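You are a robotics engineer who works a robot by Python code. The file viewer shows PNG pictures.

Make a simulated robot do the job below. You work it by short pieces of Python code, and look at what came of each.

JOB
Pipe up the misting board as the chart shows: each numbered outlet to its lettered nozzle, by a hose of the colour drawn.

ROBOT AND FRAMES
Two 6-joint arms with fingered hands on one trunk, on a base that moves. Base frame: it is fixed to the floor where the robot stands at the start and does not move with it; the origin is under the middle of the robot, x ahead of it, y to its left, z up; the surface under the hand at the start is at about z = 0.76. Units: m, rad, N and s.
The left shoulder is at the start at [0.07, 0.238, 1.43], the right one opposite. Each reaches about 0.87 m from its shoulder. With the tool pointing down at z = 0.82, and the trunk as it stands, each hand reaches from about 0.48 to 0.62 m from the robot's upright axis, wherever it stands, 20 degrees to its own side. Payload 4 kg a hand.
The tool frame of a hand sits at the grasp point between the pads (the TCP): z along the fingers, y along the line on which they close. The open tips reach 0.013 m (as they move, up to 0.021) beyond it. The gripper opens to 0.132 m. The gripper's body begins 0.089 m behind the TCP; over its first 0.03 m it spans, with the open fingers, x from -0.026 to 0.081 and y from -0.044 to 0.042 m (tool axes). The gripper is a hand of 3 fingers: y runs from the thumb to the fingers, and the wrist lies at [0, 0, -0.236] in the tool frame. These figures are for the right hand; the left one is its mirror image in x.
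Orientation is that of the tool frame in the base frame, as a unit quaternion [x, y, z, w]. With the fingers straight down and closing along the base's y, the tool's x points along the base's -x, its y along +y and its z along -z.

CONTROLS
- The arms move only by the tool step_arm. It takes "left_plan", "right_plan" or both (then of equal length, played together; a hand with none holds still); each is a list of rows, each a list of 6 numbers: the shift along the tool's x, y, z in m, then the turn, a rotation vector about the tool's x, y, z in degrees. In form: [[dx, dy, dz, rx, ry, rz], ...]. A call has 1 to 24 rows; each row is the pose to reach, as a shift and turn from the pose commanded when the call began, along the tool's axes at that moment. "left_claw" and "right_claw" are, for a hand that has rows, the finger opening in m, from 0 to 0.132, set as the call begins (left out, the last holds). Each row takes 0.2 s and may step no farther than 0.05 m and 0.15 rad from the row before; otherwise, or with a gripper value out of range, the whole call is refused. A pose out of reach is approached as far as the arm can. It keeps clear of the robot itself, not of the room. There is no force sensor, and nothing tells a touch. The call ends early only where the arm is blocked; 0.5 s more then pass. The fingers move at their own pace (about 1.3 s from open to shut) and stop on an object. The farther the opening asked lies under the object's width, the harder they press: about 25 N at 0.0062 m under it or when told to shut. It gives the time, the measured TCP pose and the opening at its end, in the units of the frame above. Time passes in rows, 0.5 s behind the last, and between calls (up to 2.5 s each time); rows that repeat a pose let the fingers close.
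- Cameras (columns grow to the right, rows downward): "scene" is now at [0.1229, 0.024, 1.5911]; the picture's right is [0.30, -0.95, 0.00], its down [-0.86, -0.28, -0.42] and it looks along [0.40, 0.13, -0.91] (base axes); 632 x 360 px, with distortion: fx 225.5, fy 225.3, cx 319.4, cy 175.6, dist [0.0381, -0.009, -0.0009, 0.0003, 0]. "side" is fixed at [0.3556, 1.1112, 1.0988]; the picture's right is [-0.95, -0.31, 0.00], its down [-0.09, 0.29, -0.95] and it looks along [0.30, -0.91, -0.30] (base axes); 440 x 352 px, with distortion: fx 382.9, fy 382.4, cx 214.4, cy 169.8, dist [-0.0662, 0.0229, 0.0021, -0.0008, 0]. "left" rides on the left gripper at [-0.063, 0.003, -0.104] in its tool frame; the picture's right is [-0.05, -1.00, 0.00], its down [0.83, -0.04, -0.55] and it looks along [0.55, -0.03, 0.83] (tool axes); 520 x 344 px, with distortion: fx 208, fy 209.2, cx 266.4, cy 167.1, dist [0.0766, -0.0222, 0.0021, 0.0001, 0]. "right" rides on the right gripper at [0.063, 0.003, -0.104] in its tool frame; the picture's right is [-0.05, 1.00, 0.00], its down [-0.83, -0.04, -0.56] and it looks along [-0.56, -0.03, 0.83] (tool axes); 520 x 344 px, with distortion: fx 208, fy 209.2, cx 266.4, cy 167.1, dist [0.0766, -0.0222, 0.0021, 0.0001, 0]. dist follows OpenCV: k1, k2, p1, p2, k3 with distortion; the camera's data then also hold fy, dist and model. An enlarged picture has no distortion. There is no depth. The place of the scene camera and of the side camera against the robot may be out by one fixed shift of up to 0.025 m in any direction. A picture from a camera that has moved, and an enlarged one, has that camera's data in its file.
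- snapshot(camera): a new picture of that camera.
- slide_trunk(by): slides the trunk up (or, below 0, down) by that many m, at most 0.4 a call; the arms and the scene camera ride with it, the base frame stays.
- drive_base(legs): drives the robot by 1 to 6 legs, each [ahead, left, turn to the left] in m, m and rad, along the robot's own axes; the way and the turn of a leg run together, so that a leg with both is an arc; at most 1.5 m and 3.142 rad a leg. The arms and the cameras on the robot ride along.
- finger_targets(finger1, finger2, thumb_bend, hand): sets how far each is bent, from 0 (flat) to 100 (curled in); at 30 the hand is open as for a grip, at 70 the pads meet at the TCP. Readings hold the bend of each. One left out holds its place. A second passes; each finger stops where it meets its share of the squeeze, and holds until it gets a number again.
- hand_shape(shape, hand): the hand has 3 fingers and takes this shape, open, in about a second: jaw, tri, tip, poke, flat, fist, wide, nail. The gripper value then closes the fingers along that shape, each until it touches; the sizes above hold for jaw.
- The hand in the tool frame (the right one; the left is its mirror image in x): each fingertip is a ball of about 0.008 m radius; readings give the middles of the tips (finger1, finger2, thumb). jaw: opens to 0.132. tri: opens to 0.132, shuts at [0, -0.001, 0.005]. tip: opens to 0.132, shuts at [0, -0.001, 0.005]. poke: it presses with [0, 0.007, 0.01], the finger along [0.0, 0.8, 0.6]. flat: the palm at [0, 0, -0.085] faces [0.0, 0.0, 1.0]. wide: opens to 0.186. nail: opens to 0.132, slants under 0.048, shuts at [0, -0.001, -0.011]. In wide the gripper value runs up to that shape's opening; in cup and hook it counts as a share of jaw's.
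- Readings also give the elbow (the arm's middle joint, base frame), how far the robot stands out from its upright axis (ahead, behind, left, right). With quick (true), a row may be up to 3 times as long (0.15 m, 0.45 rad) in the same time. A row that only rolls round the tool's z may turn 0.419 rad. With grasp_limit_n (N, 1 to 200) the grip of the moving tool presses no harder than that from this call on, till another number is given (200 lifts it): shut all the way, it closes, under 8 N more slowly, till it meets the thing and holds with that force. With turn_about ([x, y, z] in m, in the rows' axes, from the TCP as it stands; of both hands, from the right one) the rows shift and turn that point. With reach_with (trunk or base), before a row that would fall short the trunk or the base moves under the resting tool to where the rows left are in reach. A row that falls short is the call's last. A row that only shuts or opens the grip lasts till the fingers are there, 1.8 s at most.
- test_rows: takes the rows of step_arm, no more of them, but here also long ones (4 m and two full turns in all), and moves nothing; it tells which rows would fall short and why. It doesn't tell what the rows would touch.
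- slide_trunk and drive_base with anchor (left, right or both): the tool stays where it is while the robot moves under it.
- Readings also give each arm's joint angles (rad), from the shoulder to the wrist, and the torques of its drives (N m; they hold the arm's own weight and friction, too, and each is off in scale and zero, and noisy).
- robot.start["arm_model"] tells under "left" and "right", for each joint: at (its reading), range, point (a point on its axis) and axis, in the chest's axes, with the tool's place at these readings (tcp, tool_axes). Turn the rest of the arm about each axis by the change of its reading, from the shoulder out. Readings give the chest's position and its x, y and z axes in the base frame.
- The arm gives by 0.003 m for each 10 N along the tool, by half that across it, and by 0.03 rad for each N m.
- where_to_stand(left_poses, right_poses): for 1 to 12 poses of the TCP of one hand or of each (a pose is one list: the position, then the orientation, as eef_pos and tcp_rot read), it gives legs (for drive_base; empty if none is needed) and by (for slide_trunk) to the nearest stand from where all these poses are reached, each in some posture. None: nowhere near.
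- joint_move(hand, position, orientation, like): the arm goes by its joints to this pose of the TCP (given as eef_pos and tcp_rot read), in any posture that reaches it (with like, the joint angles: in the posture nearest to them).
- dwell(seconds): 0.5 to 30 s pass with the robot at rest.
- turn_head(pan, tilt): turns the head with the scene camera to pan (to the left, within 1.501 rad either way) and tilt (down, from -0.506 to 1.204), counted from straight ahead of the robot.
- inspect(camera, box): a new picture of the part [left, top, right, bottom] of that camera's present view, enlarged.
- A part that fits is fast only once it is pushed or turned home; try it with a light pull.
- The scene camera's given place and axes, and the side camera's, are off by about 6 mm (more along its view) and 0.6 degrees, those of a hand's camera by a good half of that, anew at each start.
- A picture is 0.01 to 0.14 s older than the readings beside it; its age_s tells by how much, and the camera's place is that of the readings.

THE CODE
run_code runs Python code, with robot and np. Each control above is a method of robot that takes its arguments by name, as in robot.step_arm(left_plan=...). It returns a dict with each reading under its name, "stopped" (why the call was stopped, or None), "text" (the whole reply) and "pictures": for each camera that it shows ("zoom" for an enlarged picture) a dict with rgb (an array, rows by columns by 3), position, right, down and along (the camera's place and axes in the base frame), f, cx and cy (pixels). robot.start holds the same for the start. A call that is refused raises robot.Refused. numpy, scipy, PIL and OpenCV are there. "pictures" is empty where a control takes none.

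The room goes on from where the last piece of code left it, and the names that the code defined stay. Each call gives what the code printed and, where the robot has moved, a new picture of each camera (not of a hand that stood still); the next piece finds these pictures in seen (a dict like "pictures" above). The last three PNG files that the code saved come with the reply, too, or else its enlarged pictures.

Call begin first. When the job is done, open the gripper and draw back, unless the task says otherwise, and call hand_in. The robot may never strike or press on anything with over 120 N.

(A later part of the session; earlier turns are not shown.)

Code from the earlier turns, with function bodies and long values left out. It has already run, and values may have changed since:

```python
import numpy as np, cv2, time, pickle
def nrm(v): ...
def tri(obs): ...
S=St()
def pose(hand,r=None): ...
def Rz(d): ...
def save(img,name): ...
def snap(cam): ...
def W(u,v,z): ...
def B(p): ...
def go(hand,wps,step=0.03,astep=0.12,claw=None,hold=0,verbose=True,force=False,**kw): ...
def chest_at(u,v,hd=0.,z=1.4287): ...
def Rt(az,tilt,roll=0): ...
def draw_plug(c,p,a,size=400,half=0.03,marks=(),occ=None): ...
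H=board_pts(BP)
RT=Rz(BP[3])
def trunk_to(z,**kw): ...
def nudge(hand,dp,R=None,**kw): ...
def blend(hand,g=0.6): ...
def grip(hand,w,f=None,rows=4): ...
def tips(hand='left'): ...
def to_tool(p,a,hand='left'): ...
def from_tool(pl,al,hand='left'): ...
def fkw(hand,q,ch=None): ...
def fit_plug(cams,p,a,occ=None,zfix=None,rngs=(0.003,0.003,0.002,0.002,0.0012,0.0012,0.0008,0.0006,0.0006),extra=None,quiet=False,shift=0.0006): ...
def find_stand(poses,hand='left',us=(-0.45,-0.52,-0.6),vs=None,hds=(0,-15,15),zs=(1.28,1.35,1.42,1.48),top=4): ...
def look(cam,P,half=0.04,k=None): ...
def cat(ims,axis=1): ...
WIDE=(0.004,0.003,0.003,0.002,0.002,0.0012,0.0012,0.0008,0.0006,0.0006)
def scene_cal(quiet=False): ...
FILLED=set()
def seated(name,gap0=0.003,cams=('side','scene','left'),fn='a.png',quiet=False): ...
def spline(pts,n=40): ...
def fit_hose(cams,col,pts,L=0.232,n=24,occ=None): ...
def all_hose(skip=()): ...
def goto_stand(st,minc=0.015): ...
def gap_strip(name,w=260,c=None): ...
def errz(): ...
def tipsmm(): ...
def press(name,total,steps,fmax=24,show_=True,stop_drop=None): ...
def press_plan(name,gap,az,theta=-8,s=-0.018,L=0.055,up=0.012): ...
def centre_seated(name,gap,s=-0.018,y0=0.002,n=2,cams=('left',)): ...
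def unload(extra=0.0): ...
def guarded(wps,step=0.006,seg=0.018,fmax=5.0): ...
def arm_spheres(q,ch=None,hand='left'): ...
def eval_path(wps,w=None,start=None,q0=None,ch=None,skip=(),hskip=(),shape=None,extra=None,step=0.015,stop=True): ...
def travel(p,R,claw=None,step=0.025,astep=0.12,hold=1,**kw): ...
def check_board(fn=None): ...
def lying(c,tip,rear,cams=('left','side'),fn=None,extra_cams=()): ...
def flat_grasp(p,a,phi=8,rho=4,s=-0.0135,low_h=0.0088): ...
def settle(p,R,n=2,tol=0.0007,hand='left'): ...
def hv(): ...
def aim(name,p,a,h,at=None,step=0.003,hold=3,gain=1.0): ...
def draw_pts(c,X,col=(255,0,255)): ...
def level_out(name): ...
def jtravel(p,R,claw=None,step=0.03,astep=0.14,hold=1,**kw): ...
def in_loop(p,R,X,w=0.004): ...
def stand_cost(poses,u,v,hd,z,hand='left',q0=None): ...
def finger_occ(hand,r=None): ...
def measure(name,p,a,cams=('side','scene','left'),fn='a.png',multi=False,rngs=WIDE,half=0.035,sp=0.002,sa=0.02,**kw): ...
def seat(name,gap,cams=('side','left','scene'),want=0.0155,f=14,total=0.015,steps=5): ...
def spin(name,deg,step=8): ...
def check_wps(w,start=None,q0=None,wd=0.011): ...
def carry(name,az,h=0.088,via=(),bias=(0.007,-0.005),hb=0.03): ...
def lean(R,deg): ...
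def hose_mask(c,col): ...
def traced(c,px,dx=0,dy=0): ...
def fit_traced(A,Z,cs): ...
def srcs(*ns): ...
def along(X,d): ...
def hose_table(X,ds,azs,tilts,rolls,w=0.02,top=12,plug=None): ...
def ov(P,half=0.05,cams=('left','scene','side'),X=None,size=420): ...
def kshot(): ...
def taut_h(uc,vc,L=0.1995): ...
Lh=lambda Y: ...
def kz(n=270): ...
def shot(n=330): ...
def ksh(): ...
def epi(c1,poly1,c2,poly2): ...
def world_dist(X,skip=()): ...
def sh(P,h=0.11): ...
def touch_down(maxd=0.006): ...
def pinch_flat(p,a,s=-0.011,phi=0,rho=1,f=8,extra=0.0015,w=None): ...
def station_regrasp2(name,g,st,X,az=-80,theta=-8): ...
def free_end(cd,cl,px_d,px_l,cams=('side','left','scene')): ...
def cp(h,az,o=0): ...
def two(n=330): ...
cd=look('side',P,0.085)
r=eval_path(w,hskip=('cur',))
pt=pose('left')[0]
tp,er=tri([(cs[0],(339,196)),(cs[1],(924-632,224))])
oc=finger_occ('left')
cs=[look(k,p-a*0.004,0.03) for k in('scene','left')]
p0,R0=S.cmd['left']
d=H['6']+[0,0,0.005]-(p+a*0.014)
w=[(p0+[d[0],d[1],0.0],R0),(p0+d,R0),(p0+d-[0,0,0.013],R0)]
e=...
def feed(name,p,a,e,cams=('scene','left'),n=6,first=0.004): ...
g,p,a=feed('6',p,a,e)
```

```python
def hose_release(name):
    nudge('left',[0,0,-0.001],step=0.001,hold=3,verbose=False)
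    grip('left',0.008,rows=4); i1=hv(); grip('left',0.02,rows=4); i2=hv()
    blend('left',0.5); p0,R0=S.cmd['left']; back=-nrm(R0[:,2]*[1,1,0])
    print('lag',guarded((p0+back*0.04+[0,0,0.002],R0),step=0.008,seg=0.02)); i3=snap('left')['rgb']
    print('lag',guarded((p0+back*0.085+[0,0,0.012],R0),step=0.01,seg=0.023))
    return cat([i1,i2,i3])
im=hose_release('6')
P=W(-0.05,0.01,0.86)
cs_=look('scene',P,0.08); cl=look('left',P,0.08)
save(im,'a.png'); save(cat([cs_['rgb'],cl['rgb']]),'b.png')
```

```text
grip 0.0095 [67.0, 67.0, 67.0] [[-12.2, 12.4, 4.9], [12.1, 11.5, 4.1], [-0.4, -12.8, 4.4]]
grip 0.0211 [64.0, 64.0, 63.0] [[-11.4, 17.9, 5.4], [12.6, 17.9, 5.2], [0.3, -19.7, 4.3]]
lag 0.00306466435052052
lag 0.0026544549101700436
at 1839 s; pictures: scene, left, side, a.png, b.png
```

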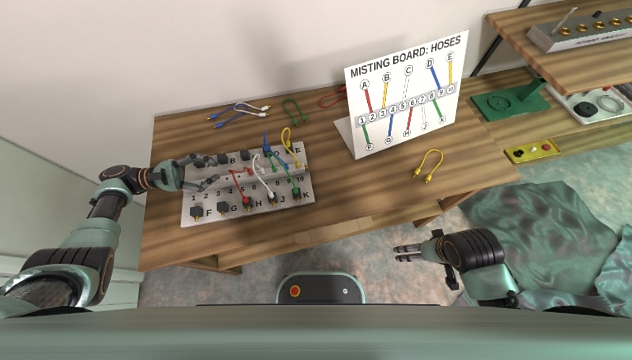

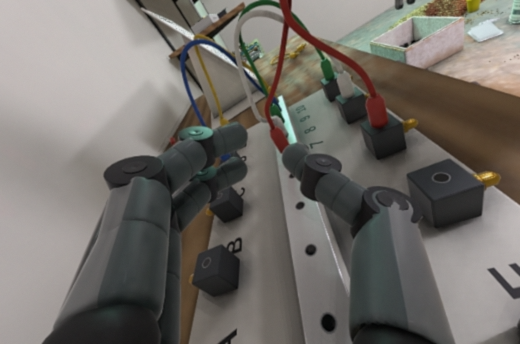

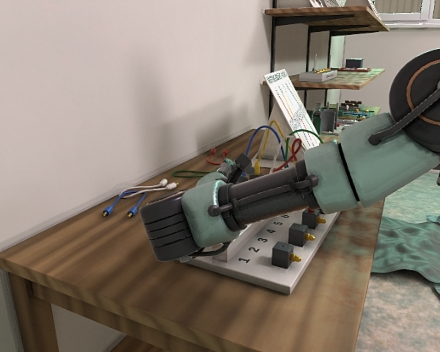

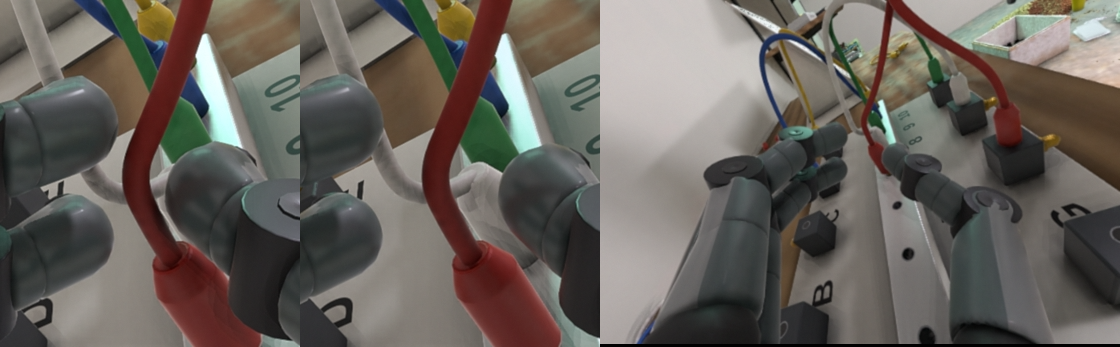

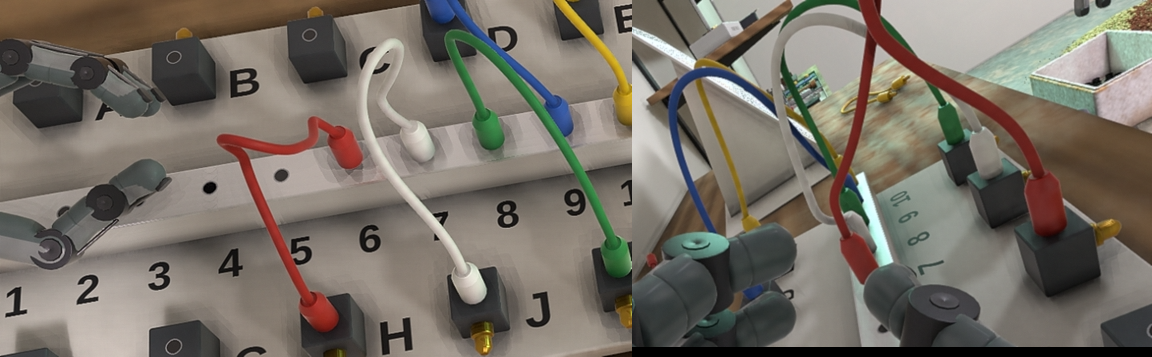

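```python
p0,R0=S.cmd['left']
HOSES['cur']=spline([H['H']+[0,0,0.028],W(-0.07,0.025,0.88),W(-0.05,0.03,0.92),W(-0.04,0.01,0.90),H['6']+[0,0,0.034]],48)
go('left',[(p0+RT@np.array([-0.02,0.02,0.05]),Rt(-93,75,15))],step=0.015,hold=0,verbose=False)
trunk_to(1.40)
jtravel(W(-0.10,0.22,1.0),lean(Rt(-70,15),10),claw=0.022,hold=0)
goto_stand((-0.56,-0.37,0,1.40)); 
travel(W(-0.12,0.14,0.98),lean(Rt(-70,15),10)); scene_cal()
cd=look('side',P,0.08); cs_=look('scene',P,0.08); cl=look('left',P,0.08)
save(cat([cd['rgb'],cs_['rgb'],cl['rgb']]),'a.png')
```

```text
chest z 1.3987
Traceback (most recent call last):
  File "code319", line 5, in <module>
    jtravel(W(-0.10,0.22,1.0),lean(Rt(-70,15),10),claw=0.022,hold=0)
    ~~~~~~~^^^^^^^^^^^^^^^^^^^^^^^^^^^^^^^^^^^^^^^^^^^^^^^^^^^^^^^^^
  File "code165", line 4, in jtravel
    try: return go('left',jroute(p,R,max(claw or 0,S.r['left_width'],0),**kw),claw=claw,step=step,astep=astep,hold=hold)
                          ~~~~~~^^^^^^^^^^^^^^^^^^^^^^^^^^^^^^^^^^^^^^^^^^^^^
  File "code163", line 5, in jroute
    if e>0.001: raise MoveErr(f'goal unreachable {e:.4f} {q1}')
                ^^^^^^^^^^^^^^^^^^^^^^^^^^^^^^^^^^^^^^^^^^^^^^^
MoveErr: goal unreachable 0.0452 [-0.6346  1.571   0.      2.1138  1.1684 -0.8263  1.2355]
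at 1842 s; pictures: scene, right, left, side
```

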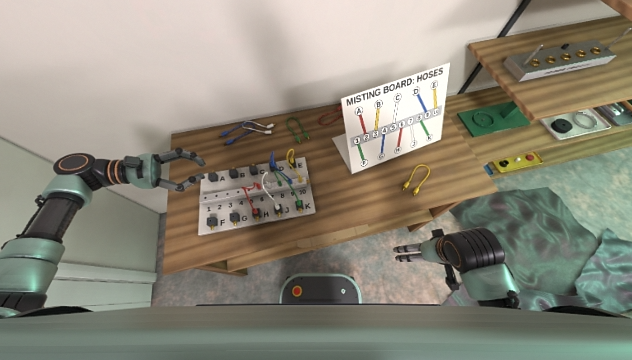

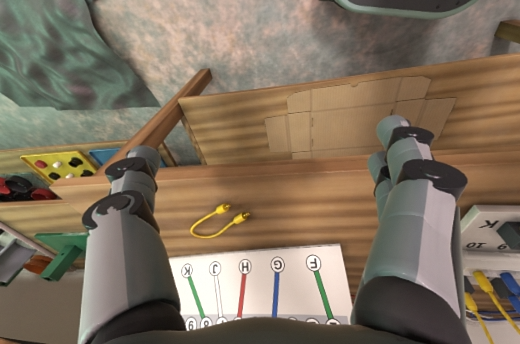

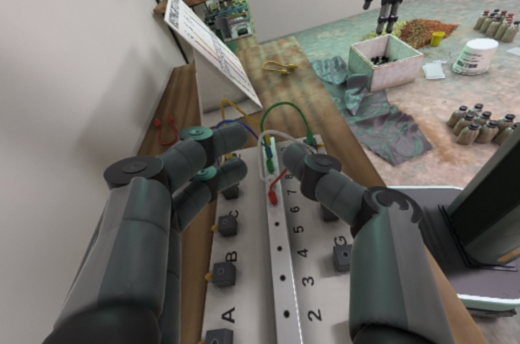

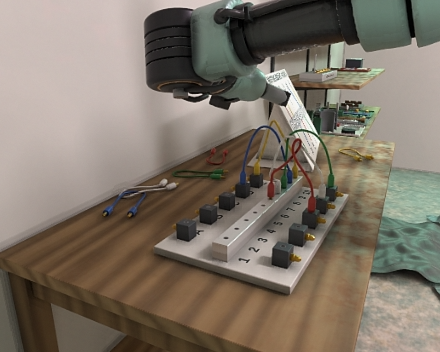

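```python
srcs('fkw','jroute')
def transit(q7=0.4,claw=0.022,q=(0.35,0.5,0,1.6,0.5,-1.7)):
    r=fkw('left',np.array(list(q)+[q7])); p_,R_=r[0],r[1]; print('transit',B(p_)); jtravel(p_,R_,claw=claw,hold=0)
transit()
goto_stand((-0.56,-0.37,0,1.40))
travel(W(-0.10,0.15,0.97),lean(Rt(-70,15),10)); scene_cal()
cd=look('side',P,0.08); cs_=look('scene',P,0.08); cl=look('left',P,0.08)
save(cat([cd['rgb'],cs_['rgb'],cl['rgb']]),'a.png')
```

```text
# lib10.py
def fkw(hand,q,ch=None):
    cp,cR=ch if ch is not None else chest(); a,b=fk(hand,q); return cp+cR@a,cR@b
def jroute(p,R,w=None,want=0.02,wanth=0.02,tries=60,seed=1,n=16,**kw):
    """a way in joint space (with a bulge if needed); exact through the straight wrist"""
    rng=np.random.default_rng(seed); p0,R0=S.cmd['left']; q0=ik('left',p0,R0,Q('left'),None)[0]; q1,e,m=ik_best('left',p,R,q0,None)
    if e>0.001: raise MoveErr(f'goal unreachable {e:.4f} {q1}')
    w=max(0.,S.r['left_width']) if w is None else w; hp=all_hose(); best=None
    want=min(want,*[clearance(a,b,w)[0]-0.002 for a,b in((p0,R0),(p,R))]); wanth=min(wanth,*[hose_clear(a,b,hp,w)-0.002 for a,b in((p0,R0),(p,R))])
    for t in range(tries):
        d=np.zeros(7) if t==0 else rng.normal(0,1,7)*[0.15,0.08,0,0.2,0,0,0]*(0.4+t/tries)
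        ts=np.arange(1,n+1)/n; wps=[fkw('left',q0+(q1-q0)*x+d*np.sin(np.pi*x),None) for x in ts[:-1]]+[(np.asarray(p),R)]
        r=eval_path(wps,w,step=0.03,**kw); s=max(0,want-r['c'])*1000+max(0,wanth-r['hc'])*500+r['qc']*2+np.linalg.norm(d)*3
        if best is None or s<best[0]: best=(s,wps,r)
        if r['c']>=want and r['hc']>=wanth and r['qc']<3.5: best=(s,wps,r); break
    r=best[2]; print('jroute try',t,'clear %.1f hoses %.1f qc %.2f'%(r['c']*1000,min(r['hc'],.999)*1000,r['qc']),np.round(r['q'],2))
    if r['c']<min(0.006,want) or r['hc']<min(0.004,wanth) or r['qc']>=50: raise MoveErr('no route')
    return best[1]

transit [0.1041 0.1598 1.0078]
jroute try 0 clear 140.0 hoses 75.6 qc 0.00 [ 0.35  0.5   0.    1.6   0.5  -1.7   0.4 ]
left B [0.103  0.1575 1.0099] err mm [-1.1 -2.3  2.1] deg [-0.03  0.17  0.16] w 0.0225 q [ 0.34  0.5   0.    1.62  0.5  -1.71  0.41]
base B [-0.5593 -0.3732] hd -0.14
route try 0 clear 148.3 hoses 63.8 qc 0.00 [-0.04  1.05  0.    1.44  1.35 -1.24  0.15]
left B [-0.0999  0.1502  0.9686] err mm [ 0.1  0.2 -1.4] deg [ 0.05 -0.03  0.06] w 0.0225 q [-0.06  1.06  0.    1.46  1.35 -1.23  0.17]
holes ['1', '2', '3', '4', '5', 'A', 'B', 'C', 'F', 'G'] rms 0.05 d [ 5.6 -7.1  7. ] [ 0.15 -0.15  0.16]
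at 1852 s; pictures: scene, right, left, side, a.png
```

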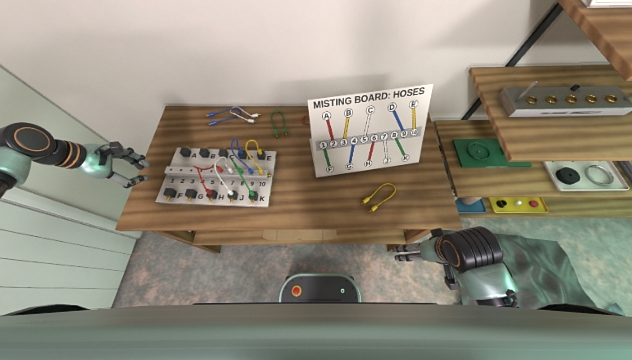

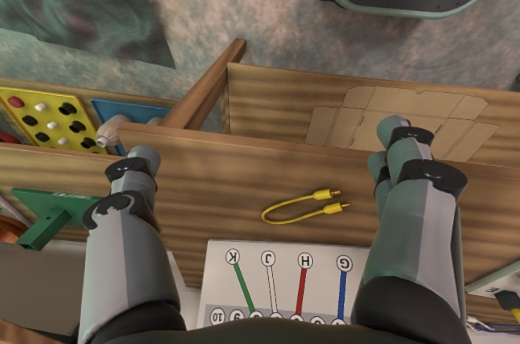

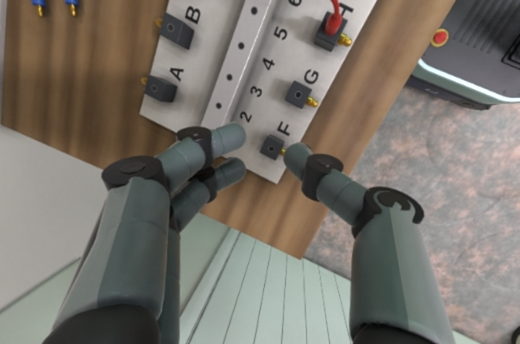

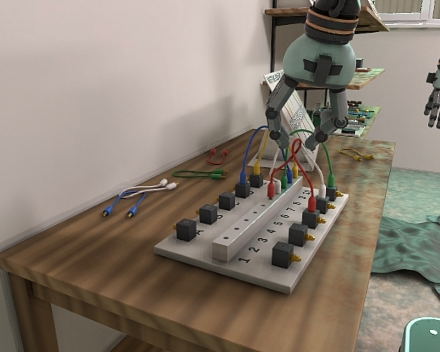

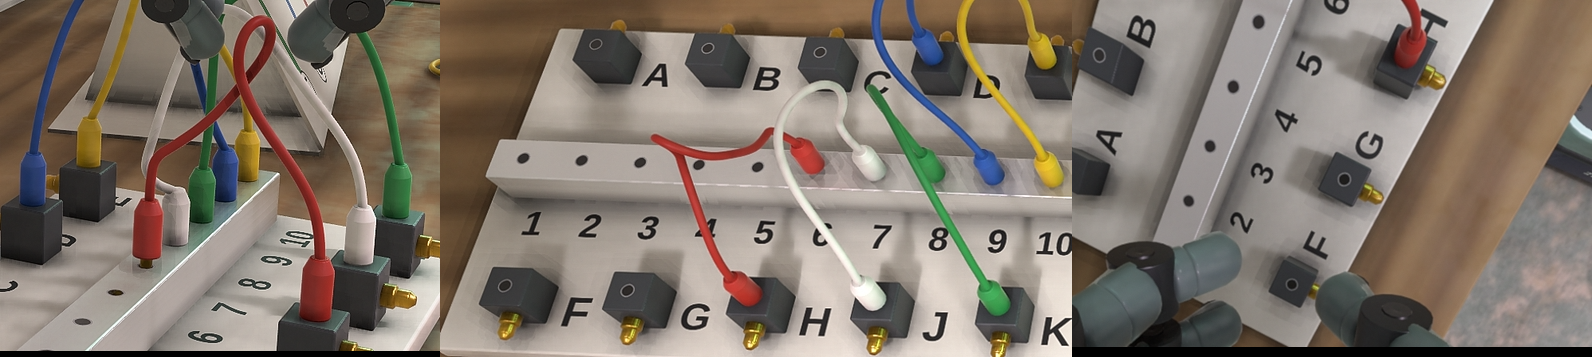

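```python
A=H['H']+[0,0,0.028]; Z=H['6']+[0,0,0.034]
def tp2(l): return [tri([(cd,q1),(cs_,(q2[0]-440,q2[1]))])[0] for q1,q2 in l]
pts=[A]+tp2([((300,185),(705,230)),((247,100),(683,165)),((252,25),(657,140)),((268,45),(690,154)),((205,122),(745,153)),((155,165),(772,132))])+[Z]
X=fit_hose([cd,cs_],'red',pts,L=0.24,occ=finger_occ('left')); HOSES['cur']=X; print(np.round(B(X[::4]),3).tolist())
save(cat([draw_pts(c,X) for c in(cd,cs_)]),'a.png')
def top_table(name,X,azs,ths=(-16,-8,0,8,16),w=0.022,g=0.0,cut=2):
    oth=all_hose(('cur',))
    for az in azs:
        row=[]
        for th in ths:
            pg,Rg,_=press_plan(name,g,az,theta=th)
            row.append((th,round(clearance(pg,Rg,w,skip=(name,))[0]*1000),round(hose_clear(pg,Rg,X,w)*1000),round(hose_clear(pg,Rg,oth,w)*1000),sum(in_loop(pg,Rg,X))))
        print(az,row)
top_table('6',X,list(range(-120,-14,15))+list(range(30,76,15)))
```

```text
[[-0.102, 0.024, 0.834], [-0.099, 0.024, 0.854], [-0.089, 0.025, 0.872], [-0.077, 0.027, 0.888], [-0.066, 0.028, 0.904], [-0.063, 0.025, 0.923], [-0.071, 0.008, 0.928], [-0.065, -0.005, 0.916], [-0.054, -0.005, 0.9], [-0.042, 0.001, 0.884], [-0.028, 0.005, 0.871], [-0.017, 0.006, 0.854]]
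-120 [(-16, 4, -8, -13, 0), (-8, 5, 0, 0, 0), (0, 5, 4, 1, 0), (8, 6, 9, 1, 0), (16, 6, 14, 1, 0)]
-105 [(-16, 4, -10, -13, 0), (-8, 6, -5, -8, 1), (0, 8, 4, 7, 0), (8, 8, 3, 7, 0), (16, 7, 6, 7, 0)]
-90 [(-16, 5, -1, -18, 0), (-8, 7, -11, -5, 0), (0, 9, -6, 8, 1), (8, 7, 2, 13, 1), (16, 5, -1, 12, 1)]
-75 [(-16, 7, 9, -18, 0), (-8, 8, -2, -6, 0), (0, 8, -12, 6, 0), (8, 6, -6, 17, 1), (16, 4, -7, 17, 1)]
-60 [(-16, 7, 14, -14, 0), (-8, 8, 8, -15, 0), (0, 8, -2, 4, 0), (8, 6, -11, 15, 0), (16, 4, -12, 21, 1)]
-45 [(-16, 7, 14, -11, 0), (-8, 8, 14, -5, 0), (0, 8, 8, 0, 0), (8, 6, -3, 9, 0), (16, 4, -13, 16, 1)]
-30 [(-16, 2, 14, -12, 0), (-8, 4, 14, -5, 0), (0, 6, 11, -1, 0), (8, 6, -3, 2, 0), (16, 4, -12, 8, 0)]
-15 [(-16, -2, 14, -10, 0), (-8, -1, 14, -8, 0), (0, 0, 10, -2, 0), (8, 1, -6, -2, 0), (16, 2, -9, -1, 0)]
30 [(-16, 4, 14, -1, 0), (-8, 6, 14, -4, 0), (0, 6, 8, -6, 0), (8, 4, 1, -8, 0), (16, 2, -10, -18, 0)]
45 [(-16, 4, 14, 6, 1), (-8, 6, 11, 3, 1), (0, 8, 6, 1, 1), (8, 8, 2, -6, 1), (16, 7, -10, -17, 1)]
60 [(-16, 4, 11, 12, 1), (-8, 6, 7, 10, 1), (0, 8, 1, 5, 1), (8, 8, -8, -8, 1), (16, 7, -8, -13, 0)]
75 [(-16, 4, 7, 18, 1), (-8, 6, -1, 17, 1), (0, 8, -8, 6, 1), (8, 8, -9, -4, 0), (16, 7, -6, -14, 0)]
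at 1852 s; pictures: a.png
```

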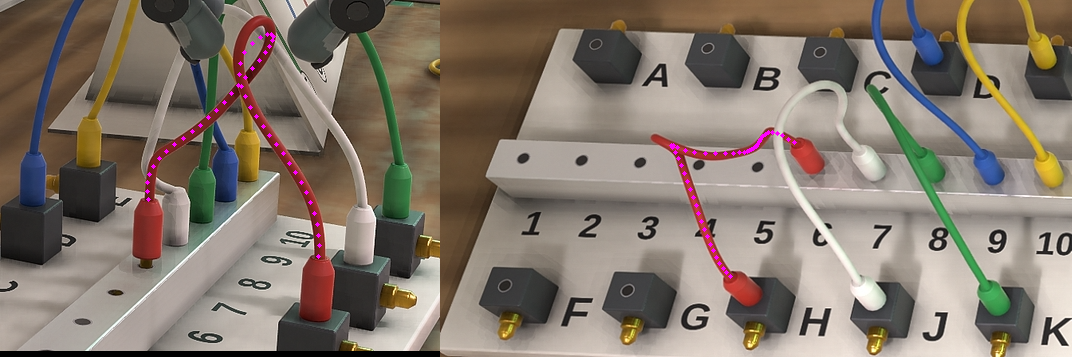

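```python
def plan_top(name,g,azs,ths,w=0.022,n=150,seed=0,top=5,s=-0.018):
    rng=np.random.default_rng(seed); sp=hand_spheres(w); hp=all_hose(); hp=hp[np.linalg.norm(hp-H[name],axis=1)<0.19]; out=[]
    for az in azs:
        for th in ths:
            pg,Rg,_=press_plan(name,g,az,theta=th,s=s); p0_=press_plan(name,0.0,az,theta=th,s=s)[0]
            c0=min(clearance(q,Rg,sp=sp,skip=(name,))[0] for q in(pg,p0_)); h0=min(hose_clear(q,Rg,hp,sp=sp) for q in(pg,p0_))
            if c0<0.003 or h0<-0.003: continue
            off=sp[:,:3]@Rg.T
            def score(d1,d2):
                pts=np.vstack([np.linspace(pg,pg+[0,0,0.012],2),np.linspace(pg+[0,0,0.012],pg+d1,5)[1:],np.linspace(pg+d1,pg+d2,9)[1:]])
                Xs=pts[:,None]+off[None]; hc=(np.linalg.norm(Xs[:,:,None]-hp[None,None],axis=3)-sp[None,:,3:4]-0.0025).min()
                c=(world_dist(B(Xs.reshape(-1,3)),skip=(name,)).reshape(len(pts),-1)-sp[None,:,3]).min()
                return min(hc,0.008)+min(c,0.004)*2-0.01*(np.linalg.norm(d1[:2])+np.linalg.norm(d2[:2])),hc,c
            d1=np.array([0,0,0.045]); d2=np.array([0,0,0.135]); best=score(d1,d2)
            for k in range(n):
                if best[1]>=min(h0,0.008)-0.0005: break
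                sg=0.03*(1-k/n)+0.003; e1=d1+np.r_[rng.normal(0,sg*0.5,2),rng.normal(0,0.004)]; e2=d2+np.r_[rng.normal(0,sg,2),0]; e1[2]=np.clip(e1[2],0.022,0.06)
                r=score(e1,e2)
                if r[0]>best[0]: best,d1,d2=r,e1,e2
            out.append((best[0]-abs(th)*2e-5,best[1],best[2],az,th,pg,Rg,[(pg+d2,Rg),(pg+d1,Rg),(pg+[0,0,0.012],Rg)],h0))
    out.sort(key=lambda t:-t[0])
    for i,o in enumerate(out[:top]): print(i,'az',o[3],'th',o[4],'hoses %.1f (end %.1f) clear %.1f'%(o[1]*1000,o[8]*1000,o[2]*1000),'via',np.round((o[7][1][0]-o[5])@RT,3),np.round((o[7][0][0]-o[5])@RT,3),'loop',sum(in_loop(o[5],o[6],HOSES['cur'])) if 'cur' in HOSES else '')
    return out
import time; t=time.time()
T=plan_top('6',0.006,(-120,-110,-100,-60,-50,-40,45,60),(-12,-6,0,4,8),n=60); print(time.time()-t)
```

```text
0 az 60 th -12 hoses 2.8 (end 6.7) clear 11.0 via [0.014 0.048 0.054] [-0.001  0.001  0.135] loop 1
1 az -40 th 4 hoses 2.2 (end 2.9) clear 11.1 via [0.017 0.014 0.059] [ 0.014 -0.041  0.135] loop 0
2 az 45 th -12 hoses 2.3 (end 3.2) clear 11.0 via [0.028 0.069 0.044] [ 0.001 -0.     0.135] loop 1
3 az 60 th -6 hoses 2.4 (end 5.5) clear 12.4 via [0.027 0.051 0.044] [ 0.057 -0.008  0.135] loop 1
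4 az -40 th 8 hoses 2.0 (end 0.4) clear 11.1 via [0.047 0.01  0.056] [-0.042 -0.027  0.135] loop 0
10.482503890991211
at 1852 s; pictures: none, as the robot has not moved
```

```python
T=plan_top('6',0.006,(-115,-55,-48,-40),(-3,0,3,6),n=200,top=6)
```

```text
0 az -40 th 6 hoses 2.9 (end 3.2) clear 11.1 via [0.014 0.008 0.046] [0.005 0.061 0.135] loop 0
1 az -48 th 0 hoses 2.5 (end 1.0) clear 13.8 via [0.029 0.003 0.045] [0.037 0.006 0.135] loop 0
2 az -40 th 3 hoses 1.8 (end 2.1) clear 11.0 via [0.023 0.01  0.054] [-0.014  0.028  0.135] loop 0
3 az -55 th 0 hoses 1.8 (end 1.5) clear 13.9 via [0.03  0.007 0.053] [-0.034  0.022  0.135] loop 0
4 az -48 th 3 hoses 2.2 (end 2.5) clear 13.1 via [0.051 0.017 0.05 ] [0.037 0.061 0.135] loop 0
5 az -55 th -3 hoses 0.1 (end -1.2) clear 14.4 via [0.013 0.007 0.045] [0.026 0.047 0.135] loop 0
at 1852 s; pictures: none, as the robot has not moved
```

```python
def top_reach(name,g,o,w=0.022):
    pg,Rg,ap=o[5],o[6],o[7]
    travel(*ap[0],claw=w); blend('left',0.8)
    print('lag',guarded(ap[1:2],step=0.012,seg=0.05))
    go('left',ap[2],step=0.008,hold=2,verbose=False); settle(*ap[2],n=1)
    nudge('left',pg-ap[2][0],step=0.006,hold=3,verbose=False)
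    im=centre_seated(name,g)
    g,p,a=seated(name,g,cams=('side','left','scene'),fn=None)
    save(cat([im]+[draw_plug(c_,p,a,400,occ=finger_occ('left')) for c_ in S.fc]),'a.png'); return g
o=T[1]; g=top_reach('6',0.006,o)
```

```text
route try 0 clear 125.5 hoses 41.2 qc 0.00 [ 0.61  0.29  0.    1.17  0.24 -1.79  0.57]
left B [0.0199 0.0082 0.9681] err mm [-0.5  2.4 -1.5] deg [-0.02  0.26 -0.02] w 0.0225 q [ 0.6   0.29  0.    1.18  0.25 -1.8   0.58]
lag 0.0017081229601146643
  off [-1.  -0.8  1.8] [(49, 51)]
  off [-0.4  1.4 -0.8] [(45, 51)]
  off [ 0.7 -0.2  1.5] [(49, 51)]
6 gap mm 5.92 axis [-0.008  0.038 -0.999] xy [-0.5  0.3] [(32, 44), (49, 51)]
at 1863 s; pictures: scene, left, side, a.png
```

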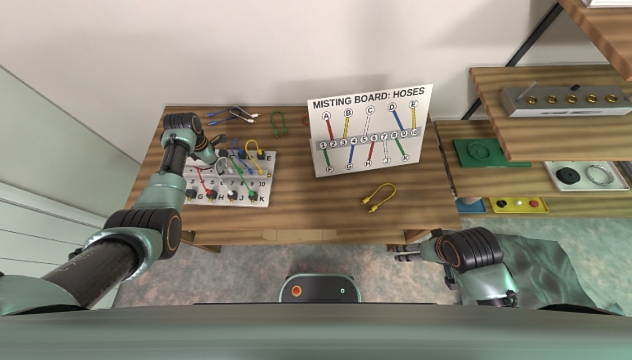

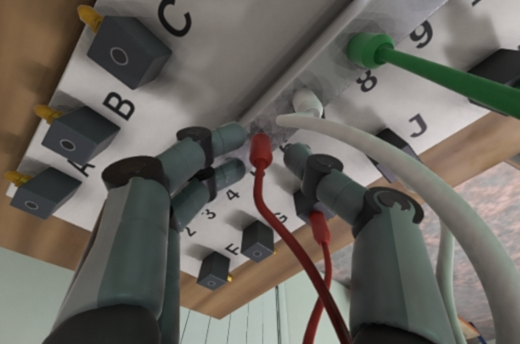

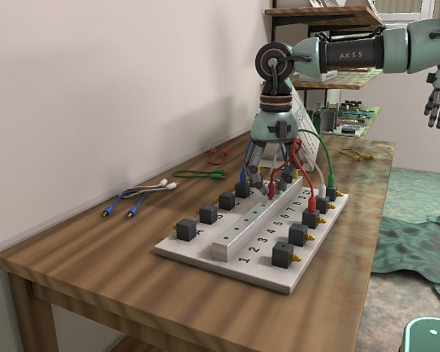

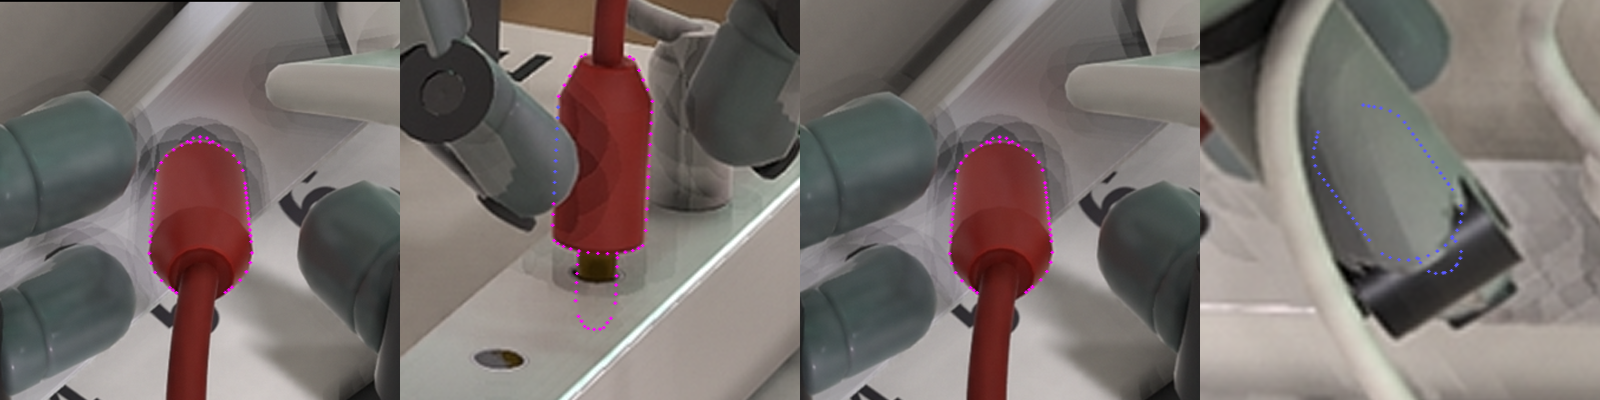

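```python
grip('left',0,f=14,rows=6)
seat('6',0.006,total=0.018,steps=6)
```

```text
grip 0.0036 [69.0, 70.0, 68.0] [[-12.2, 9.7, 4.8], [11.5, 7.3, 5.9], [-0.4, -11.0, 2.7]]
tips above top [24.6 23.6 26.8] lag 1.2
grip 0.0037 [69.0, 70.0, 68.0] [[-12.2, 9.7, 4.8], [11.5, 7.3, 5.9], [0.1, -10.6, 3.7]]
  down 2.2 mm  F [ 0.4 -1.  -4.6] [[-12.0, 8.0, 5.3], [12.1, 6.5, 4.0], [0.4, -10.2, 3.0]]
  down 2.7 mm  F [ 1.2 -1.8 -8.7] [[-12.0, 8.0, 5.3], [12.1, 6.5, 4.0], [0.4, -10.2, 3.0]]
  down 4.9 mm  F [  1.6  -2.  -13.9] [[-12.0, 8.0, 5.3], [12.1, 6.5, 4.0], [0.4, -10.2, 3.0]]
  down 2.9 mm  F [  3.6  -2.3 -17.6] [[-12.1, 7.9, 4.2], [12.1, 6.5, 4.0], [0.4, -10.2, 3.0]]
  down 7.4 mm  F [  4.5  -1.9 -21.4] [[-12.1, 7.9, 4.2], [11.1, 6.6, 2.6], [0.4, -10.2, 3.0]]
lag 8.9 tips above top [18.  19.7 19.1]
at 1873 s; pictures: scene, left, side, b.png
```

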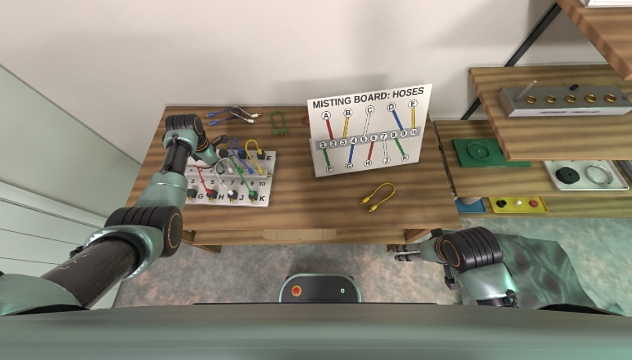

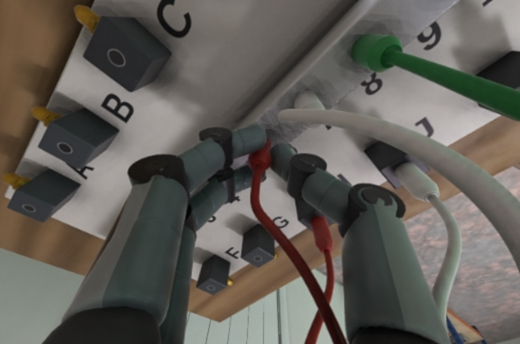

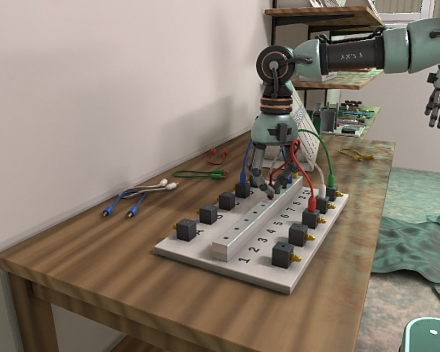

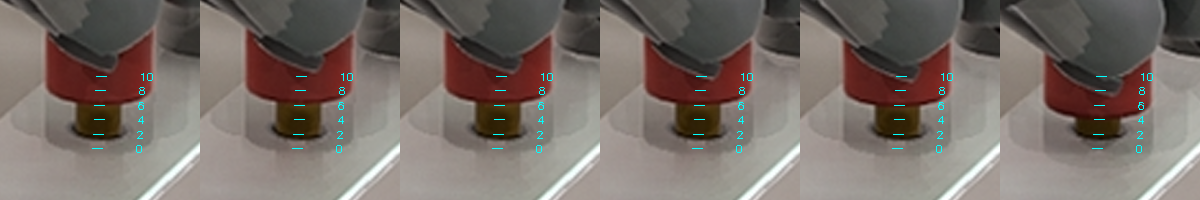

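```python
ims=[gap_strip('6',200)]
spin('6',-8); ims.append(gap_strip('6',200)); print(errz())
spin('6',8); ims.append(gap_strip('6',200)); print(errz())
ims+=press('6',0.004,2,fmax=12)
save(cat(ims),'b.png'); print('lag',round(errz()*1000,1),'tips above top',np.round((tips('left')[:,2]-H['6'][2])*1000,1))
```

```text
lag [0.1 0.6 5.2] [ 0.3 -0.3  0.3] [[-12.1, 7.9, 4.2], [11.1, 6.6, 2.6], [0.4, -10.2, 3.0]]
0.005179760975801528
lag [-0.3  0.2  5.2] [ 0.2 -0.5  0.1] [[-12.1, 6.9, 4.3], [12.1, 7.6, 4.4], [0.4, -10.2, 3.0]]
0.005179760975801528
  down 0.2 mm  F [ 0.3 -0.1 -1.7] [[-12.1, 6.9, 4.3], [12.1, 7.6, 4.4], [0.4, -10.2, 3.0]]
  down 0.4 mm  F [ 1.  -0.4 -3.5] [[-12.1, 6.9, 4.3], [11.5, 7.3, 3.4], [0.4, -10.2, 3.0]]
lag 8.8 tips above top [13.8 14.8 15. ]
at 1876 s; pictures: scene, left, side, b.png
```

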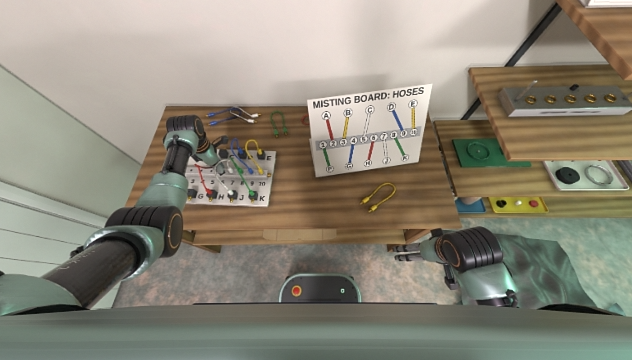

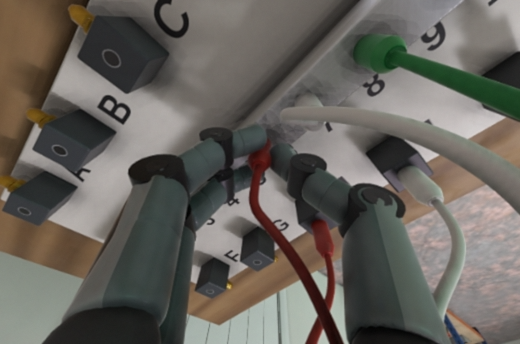

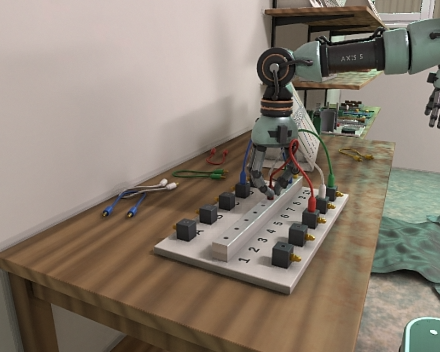

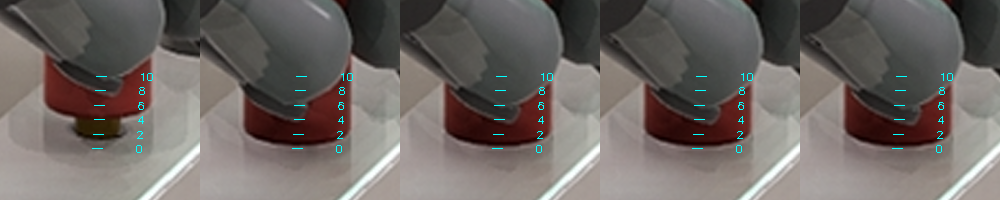

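```python
def top_leave(name,o,w=0.022):
    unload(); grip('left',w,rows=5); blend('left',0.5); FILLED.add(name); ap=o[7]
    print('lag',guarded([ap[2],ap[1],ap[0]],step=0.01,seg=0.025))
top_leave('6',o)
travel(W(0.05,0.12,0.99),Rt(-30,15))
check_board()
cd=look('side',P,0.085); cs_=look('scene',P,0.085)
save(cat([draw_pts(cd,np.vstack([X,HOSES['7']])),draw_pts(cs_,np.vstack([X,HOSES['7']])),gap_strip('6',350),gap_strip('H',350)]),'a.png')
```

```text
grip 0.0237 [63.0, 63.0, 63.0] [[-11.9, 19.5, 5.6], [12.7, 19.4, 4.7], [0.2, -19.6, 4.6]]
lag 0.0016890519070078848
route try 0 clear 124.0 hoses 61.7 qc 0.00 [ 0.66  0.57  0.    0.97  0.63 -1.52  0.75]
left B [0.0493 0.1209 0.9915] err mm [-0.7  0.9  1.5] deg [ 0.22 -0.02 -0.21] w 0.0237 q [ 0.65  0.57  0.    1.    0.64 -1.53  0.75]
board shift [-14.   20.1] turn -2.63 [(8, [0.0, 0.0])]
at 1889 s; pictures: scene, left, side, a.png
```

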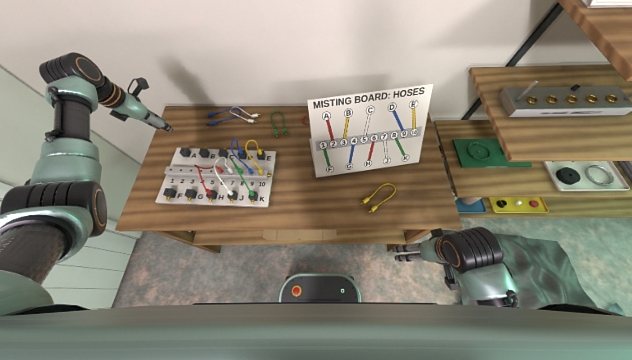

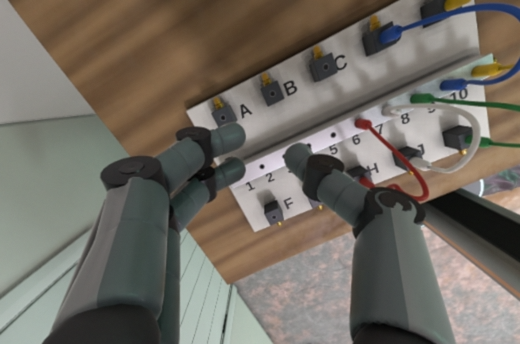

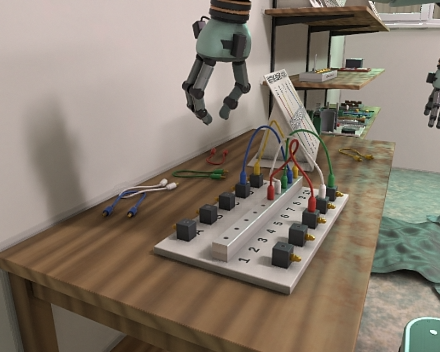

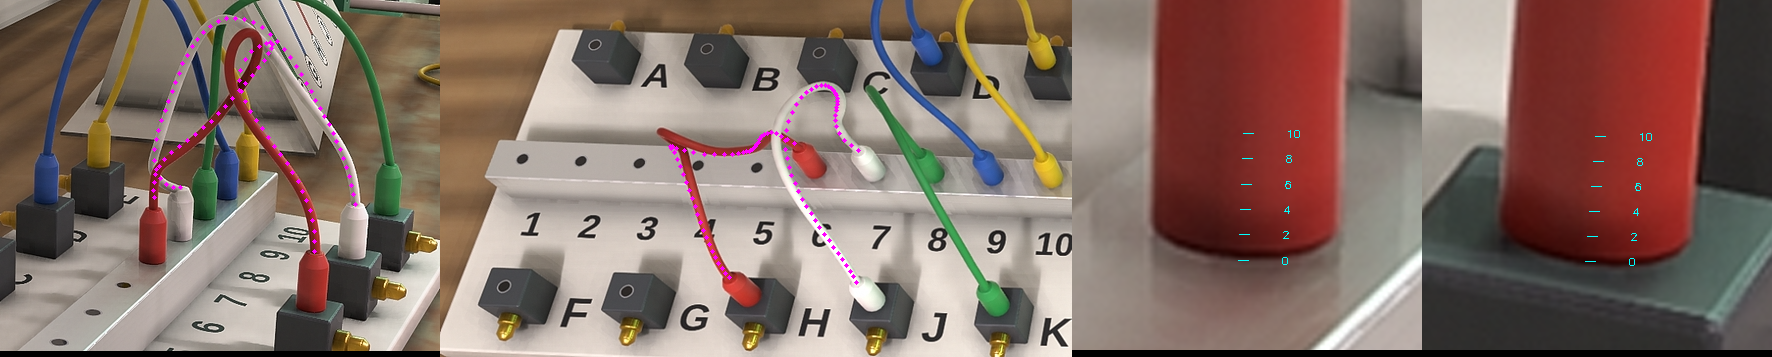

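```python
X=fit_hose([cd,cs_],'red',list(X[::6])+[H['6']+[0,0,0.028]],L=0.245,occ=finger_occ('left')); HOSES.pop('cur'); HOSES['6']=X
travel(W(-0.02,0.08,1.10),Rt(10,30),claw=0.022)
goto_stand((-0.48,-0.20,-20,1.28))
travel(W(0.22,0.0,0.89),Rt(0,38)); scene_cal()
Pc=W(0.29,0.02,0.775)
cd=look('side',Pc,0.085); cs_=look('scene',Pc,0.10); cl=look('left',Pc,0.10)
save(cat([cd['rgb'],cl['rgb']]),'a.png'); save(cs_['rgb'],'b.png')
```

```text
route try 0 clear 177.7 hoses 137.0 qc 0.00 [ 0.15  0.91  0.    1.93  0.76 -1.46  2.02]
left B [-0.0195  0.0808  1.1   ] err mm [0.5 0.8 0. ] deg [-0.08  0.19 -0.31] w 0.0237 q [ 0.15  0.92  0.    1.93  0.77 -1.46  2.01]
base B [-0.482  -0.1943] hd -19.34
chest z 1.2797
route try 0 clear 108.7 hoses 64.7 qc 0.00 [ 0.19  0.44  0.    1.71  0.2  -1.28  1.97]
left B [0.22   0.0019 0.8884] err mm [-0.   1.9 -1.6] deg [ 0.16 -0.02 -0.39] w 0.0237 q [ 0.19  0.44  0.    1.72  0.21 -1.28  1.96]
holes ['2', '3', '5', 'A', 'B', 'C', 'G'] rms 0.05 d [ 3.1 -8.   7.5] [ 0.17 -0.21  0.18]
at 1900 s; pictures: scene, right, left, side, a.png, b.png
```

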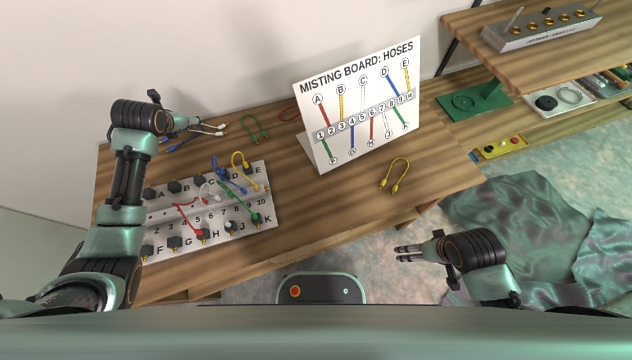

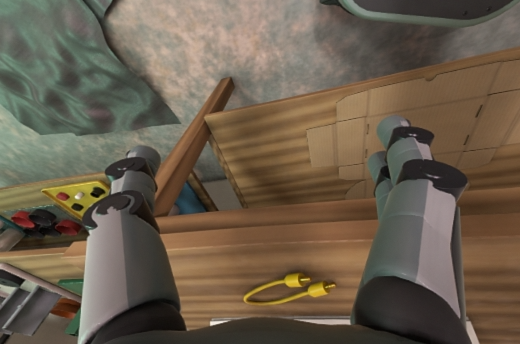

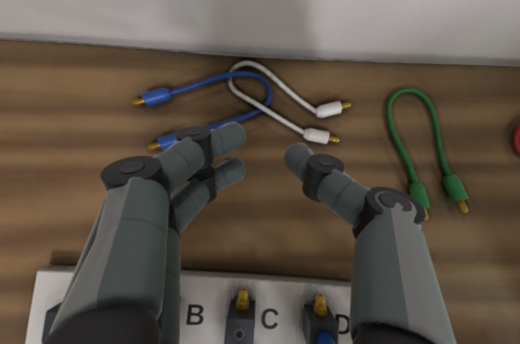

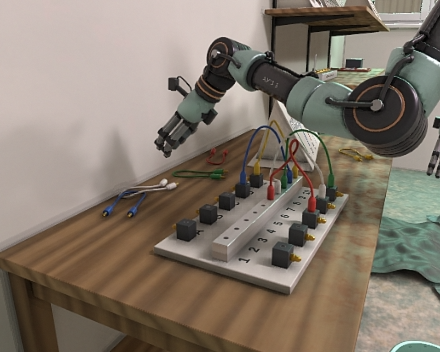

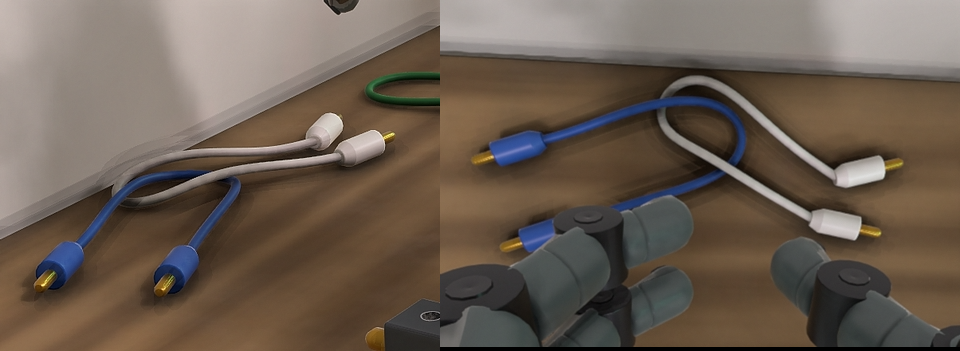

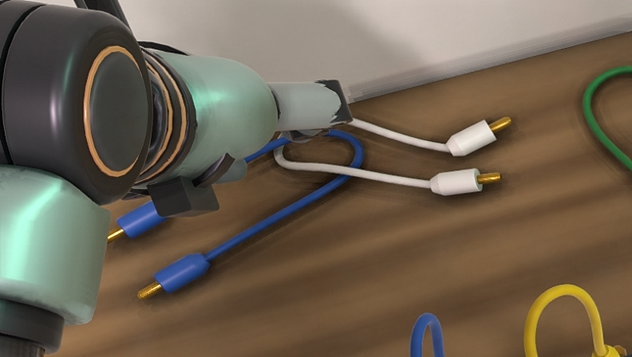

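```python
PLG={}
for nm,tip,rear in[('wf',(880-440,233),(811-440,217)),('wb',(903-440,161),(835-440,177)),('bb',(472-440,161),(545-440,140))]:
    p,a,im=lying(cl,tip,rear,cams=('left','side','scene')); PLG[nm]=(p,a)
p,a,im=lying(cs_,(140,296),(208,259),cams=('side','scene')); PLG['bf']=(p,a)
for nm,(p,a) in PLG.items():
    pg,Rg,d=flat_grasp(p,a,phi=0,rho=1,s=-0.011); print(nm,B(pg),'cam az',round(np.degrees(np.arctan2(*(-a@RT)[1::-1]))),clearance(pg+[0,0,0.01],Rg,0.022))
    b=B(pg); find_stand([(pg+[0,0,0.03],Rg),(pg,Rg)],us=(-0.48,),vs=np.round(b[1]+np.array([-0.12,-0.18,-0.24]),2),hds=(-20,-30),zs=(1.12,1.18,1.24,1.28),top=2)
```

```text
score 9.83 plug B [ 0.2622 -0.0743  0.7671] axis [-0.177 -0.984  0.003] inl [(66, 70), (52, 66), (56, 67)] shift [[-0.9, -0.4], [-0.5, -0.1]]
score 9.09 plug B [ 0.2995 -0.0876  0.7671] axis [ 0.272 -0.962  0.012] inl [(61, 70), (50, 60), (63, 70)] shift [[-1.0, -0.4], [-0.4, -0.0]]
score 9.1 plug B [0.2971 0.136  0.7671] axis [-0.35   0.937 -0.004] inl [(64, 70), (72, 73), (23, 28)] shift [[-0.9, -0.4], [-0.4, -0.1]]
score 7.45 plug B [0.2468 0.1158 0.7667] axis [-0.357  0.934 -0.009] inl [(68, 69), (62, 72)] shift [[0.3, 0.4]]
wf [ 0.2642 -0.0635  0.774 ] cam az 80 (np.float64(0.009888175861248131), 14)
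1.45 1.15 (-0.48, -0.3, -20.0, 1.18) [ 0.93  0.42  0.    0.63  0.24 -1.62  2.98]
1.85 1.51 (-0.48, -0.3, -20.0, 1.12) [ 0.94  0.44  0.    0.79  0.26 -1.79  3.  ]
wb [ 0.2966 -0.077   0.774 ] cam az 106 (np.float64(-0.0035525203281152676), 57)
0.25 0.0 (-0.48, -0.2, -30.0, 1.18) [ 0.92  0.45  0.    0.62  0.28 -1.61 -2.71]
0.35 0.06 (-0.48, -0.2, -30.0, 1.12) [ 0.93  0.48  0.    0.79  0.29 -1.79 -2.68]
bb [0.3008 0.1256 0.774 ] cam az -70 (np.float64(-0.0042831960646337215), 7)
0.4 0.0 (-0.48, -0.11, -30.0, 1.18) [ 0.84  0.64  0.    0.64  0.41 -1.57  0.38]
0.44 0.0 (-0.48, -0.11, -30.0, 1.12) [ 0.85  0.68  0.    0.8   0.43 -1.74  0.42]
bf [0.2506 0.1055 0.774 ] cam az -69 (np.float64(0.009888175861248131), 14)
0.17 0.0 (-0.48, -0.13, -20.0, 1.24) [ 0.81  0.4   0.    0.65  0.27 -1.49  0.39]
0.21 0.0 (-0.48, -0.13, -20.0, 1.18) [ 0.79  0.44  0.    0.86  0.3  -1.68  0.43]
at 1900 s; pictures: 3106_zoom.png, 3107_zoom.png, 3109_zoom.png
```

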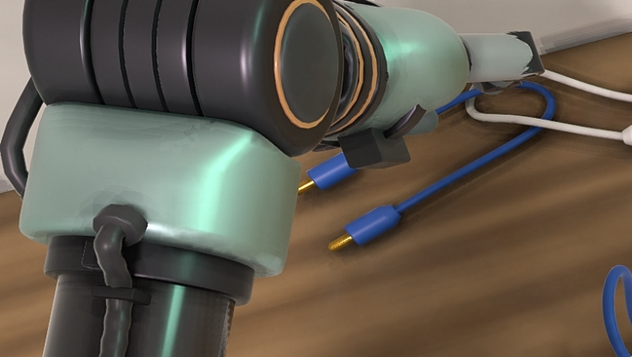

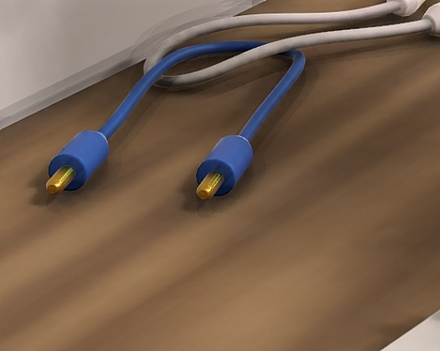

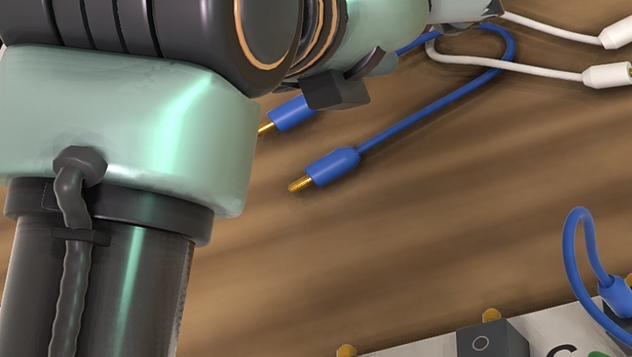

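```python
p,a=PLG['wf']; a_=Rz(-13)@a; m=p+a*(-0.011); p_=m+a_*0.011
pg,Rg,d=flat_grasp(p_,a_,phi=0,rho=1,s=-0.011)
for st in[(-0.48,-0.30,-20,1.18),(-0.48,-0.34,-20,1.18),(-0.48,-0.34,-18,1.16),(-0.48,-0.26,-20,1.18),(-0.48,-0.30,-20,1.21)]:
    c,qs=stand_cost([(W(0.2,-0.05,0.9),Rt(30,20)),(pg+[0,0,0.03],Rg),(pg,Rg)],*st); print(st,round(c,2),np.round(qs[-1],2))
    A=arm_spheres(qs[-1],chest_at(*st)); print('   arm to hoses',(np.linalg.norm(A[:,None,:3]-all_hose()[None],axis=2)-A[:,3:4]).min(),'world',(world_dist(B(A[:,:3]))-A[:,3]).min())
```

```text
(-0.48, -0.3, -20, 1.18) 0.88 [ 0.93  0.42  0.    0.63  0.24 -1.62  2.75]
   arm to hoses 0.029877664077306604 world 0.038976507060074925
(-0.48, -0.34, -20, 1.18) 0.35 [ 0.94  0.48  0.    0.58  0.27 -1.59  2.69]
   arm to hoses 0.036281351057471684 world 0.03897429060188588
(-0.48, -0.34, -18, 1.16) 0.89 [ 1.    0.44  0.    0.56  0.23 -1.62  2.68]
   arm to hoses 0.02914718779536049 world 0.038974114269315394
(-0.48, -0.26, -20, 1.18) 1.24 [ 0.93  0.35  0.    0.65  0.2  -1.63  2.81]
   arm to hoses 0.030563479284227563 world 0.038978541116022766
(-0.48, -0.3, -20, 1.21) 0.31 [ 0.96  0.4   0.    0.48  0.22 -1.5   2.73]
   arm to hoses 0.056166806996123975 world 0.038975741447891274
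at 1900 s; pictures: none, as the robot has not moved
```

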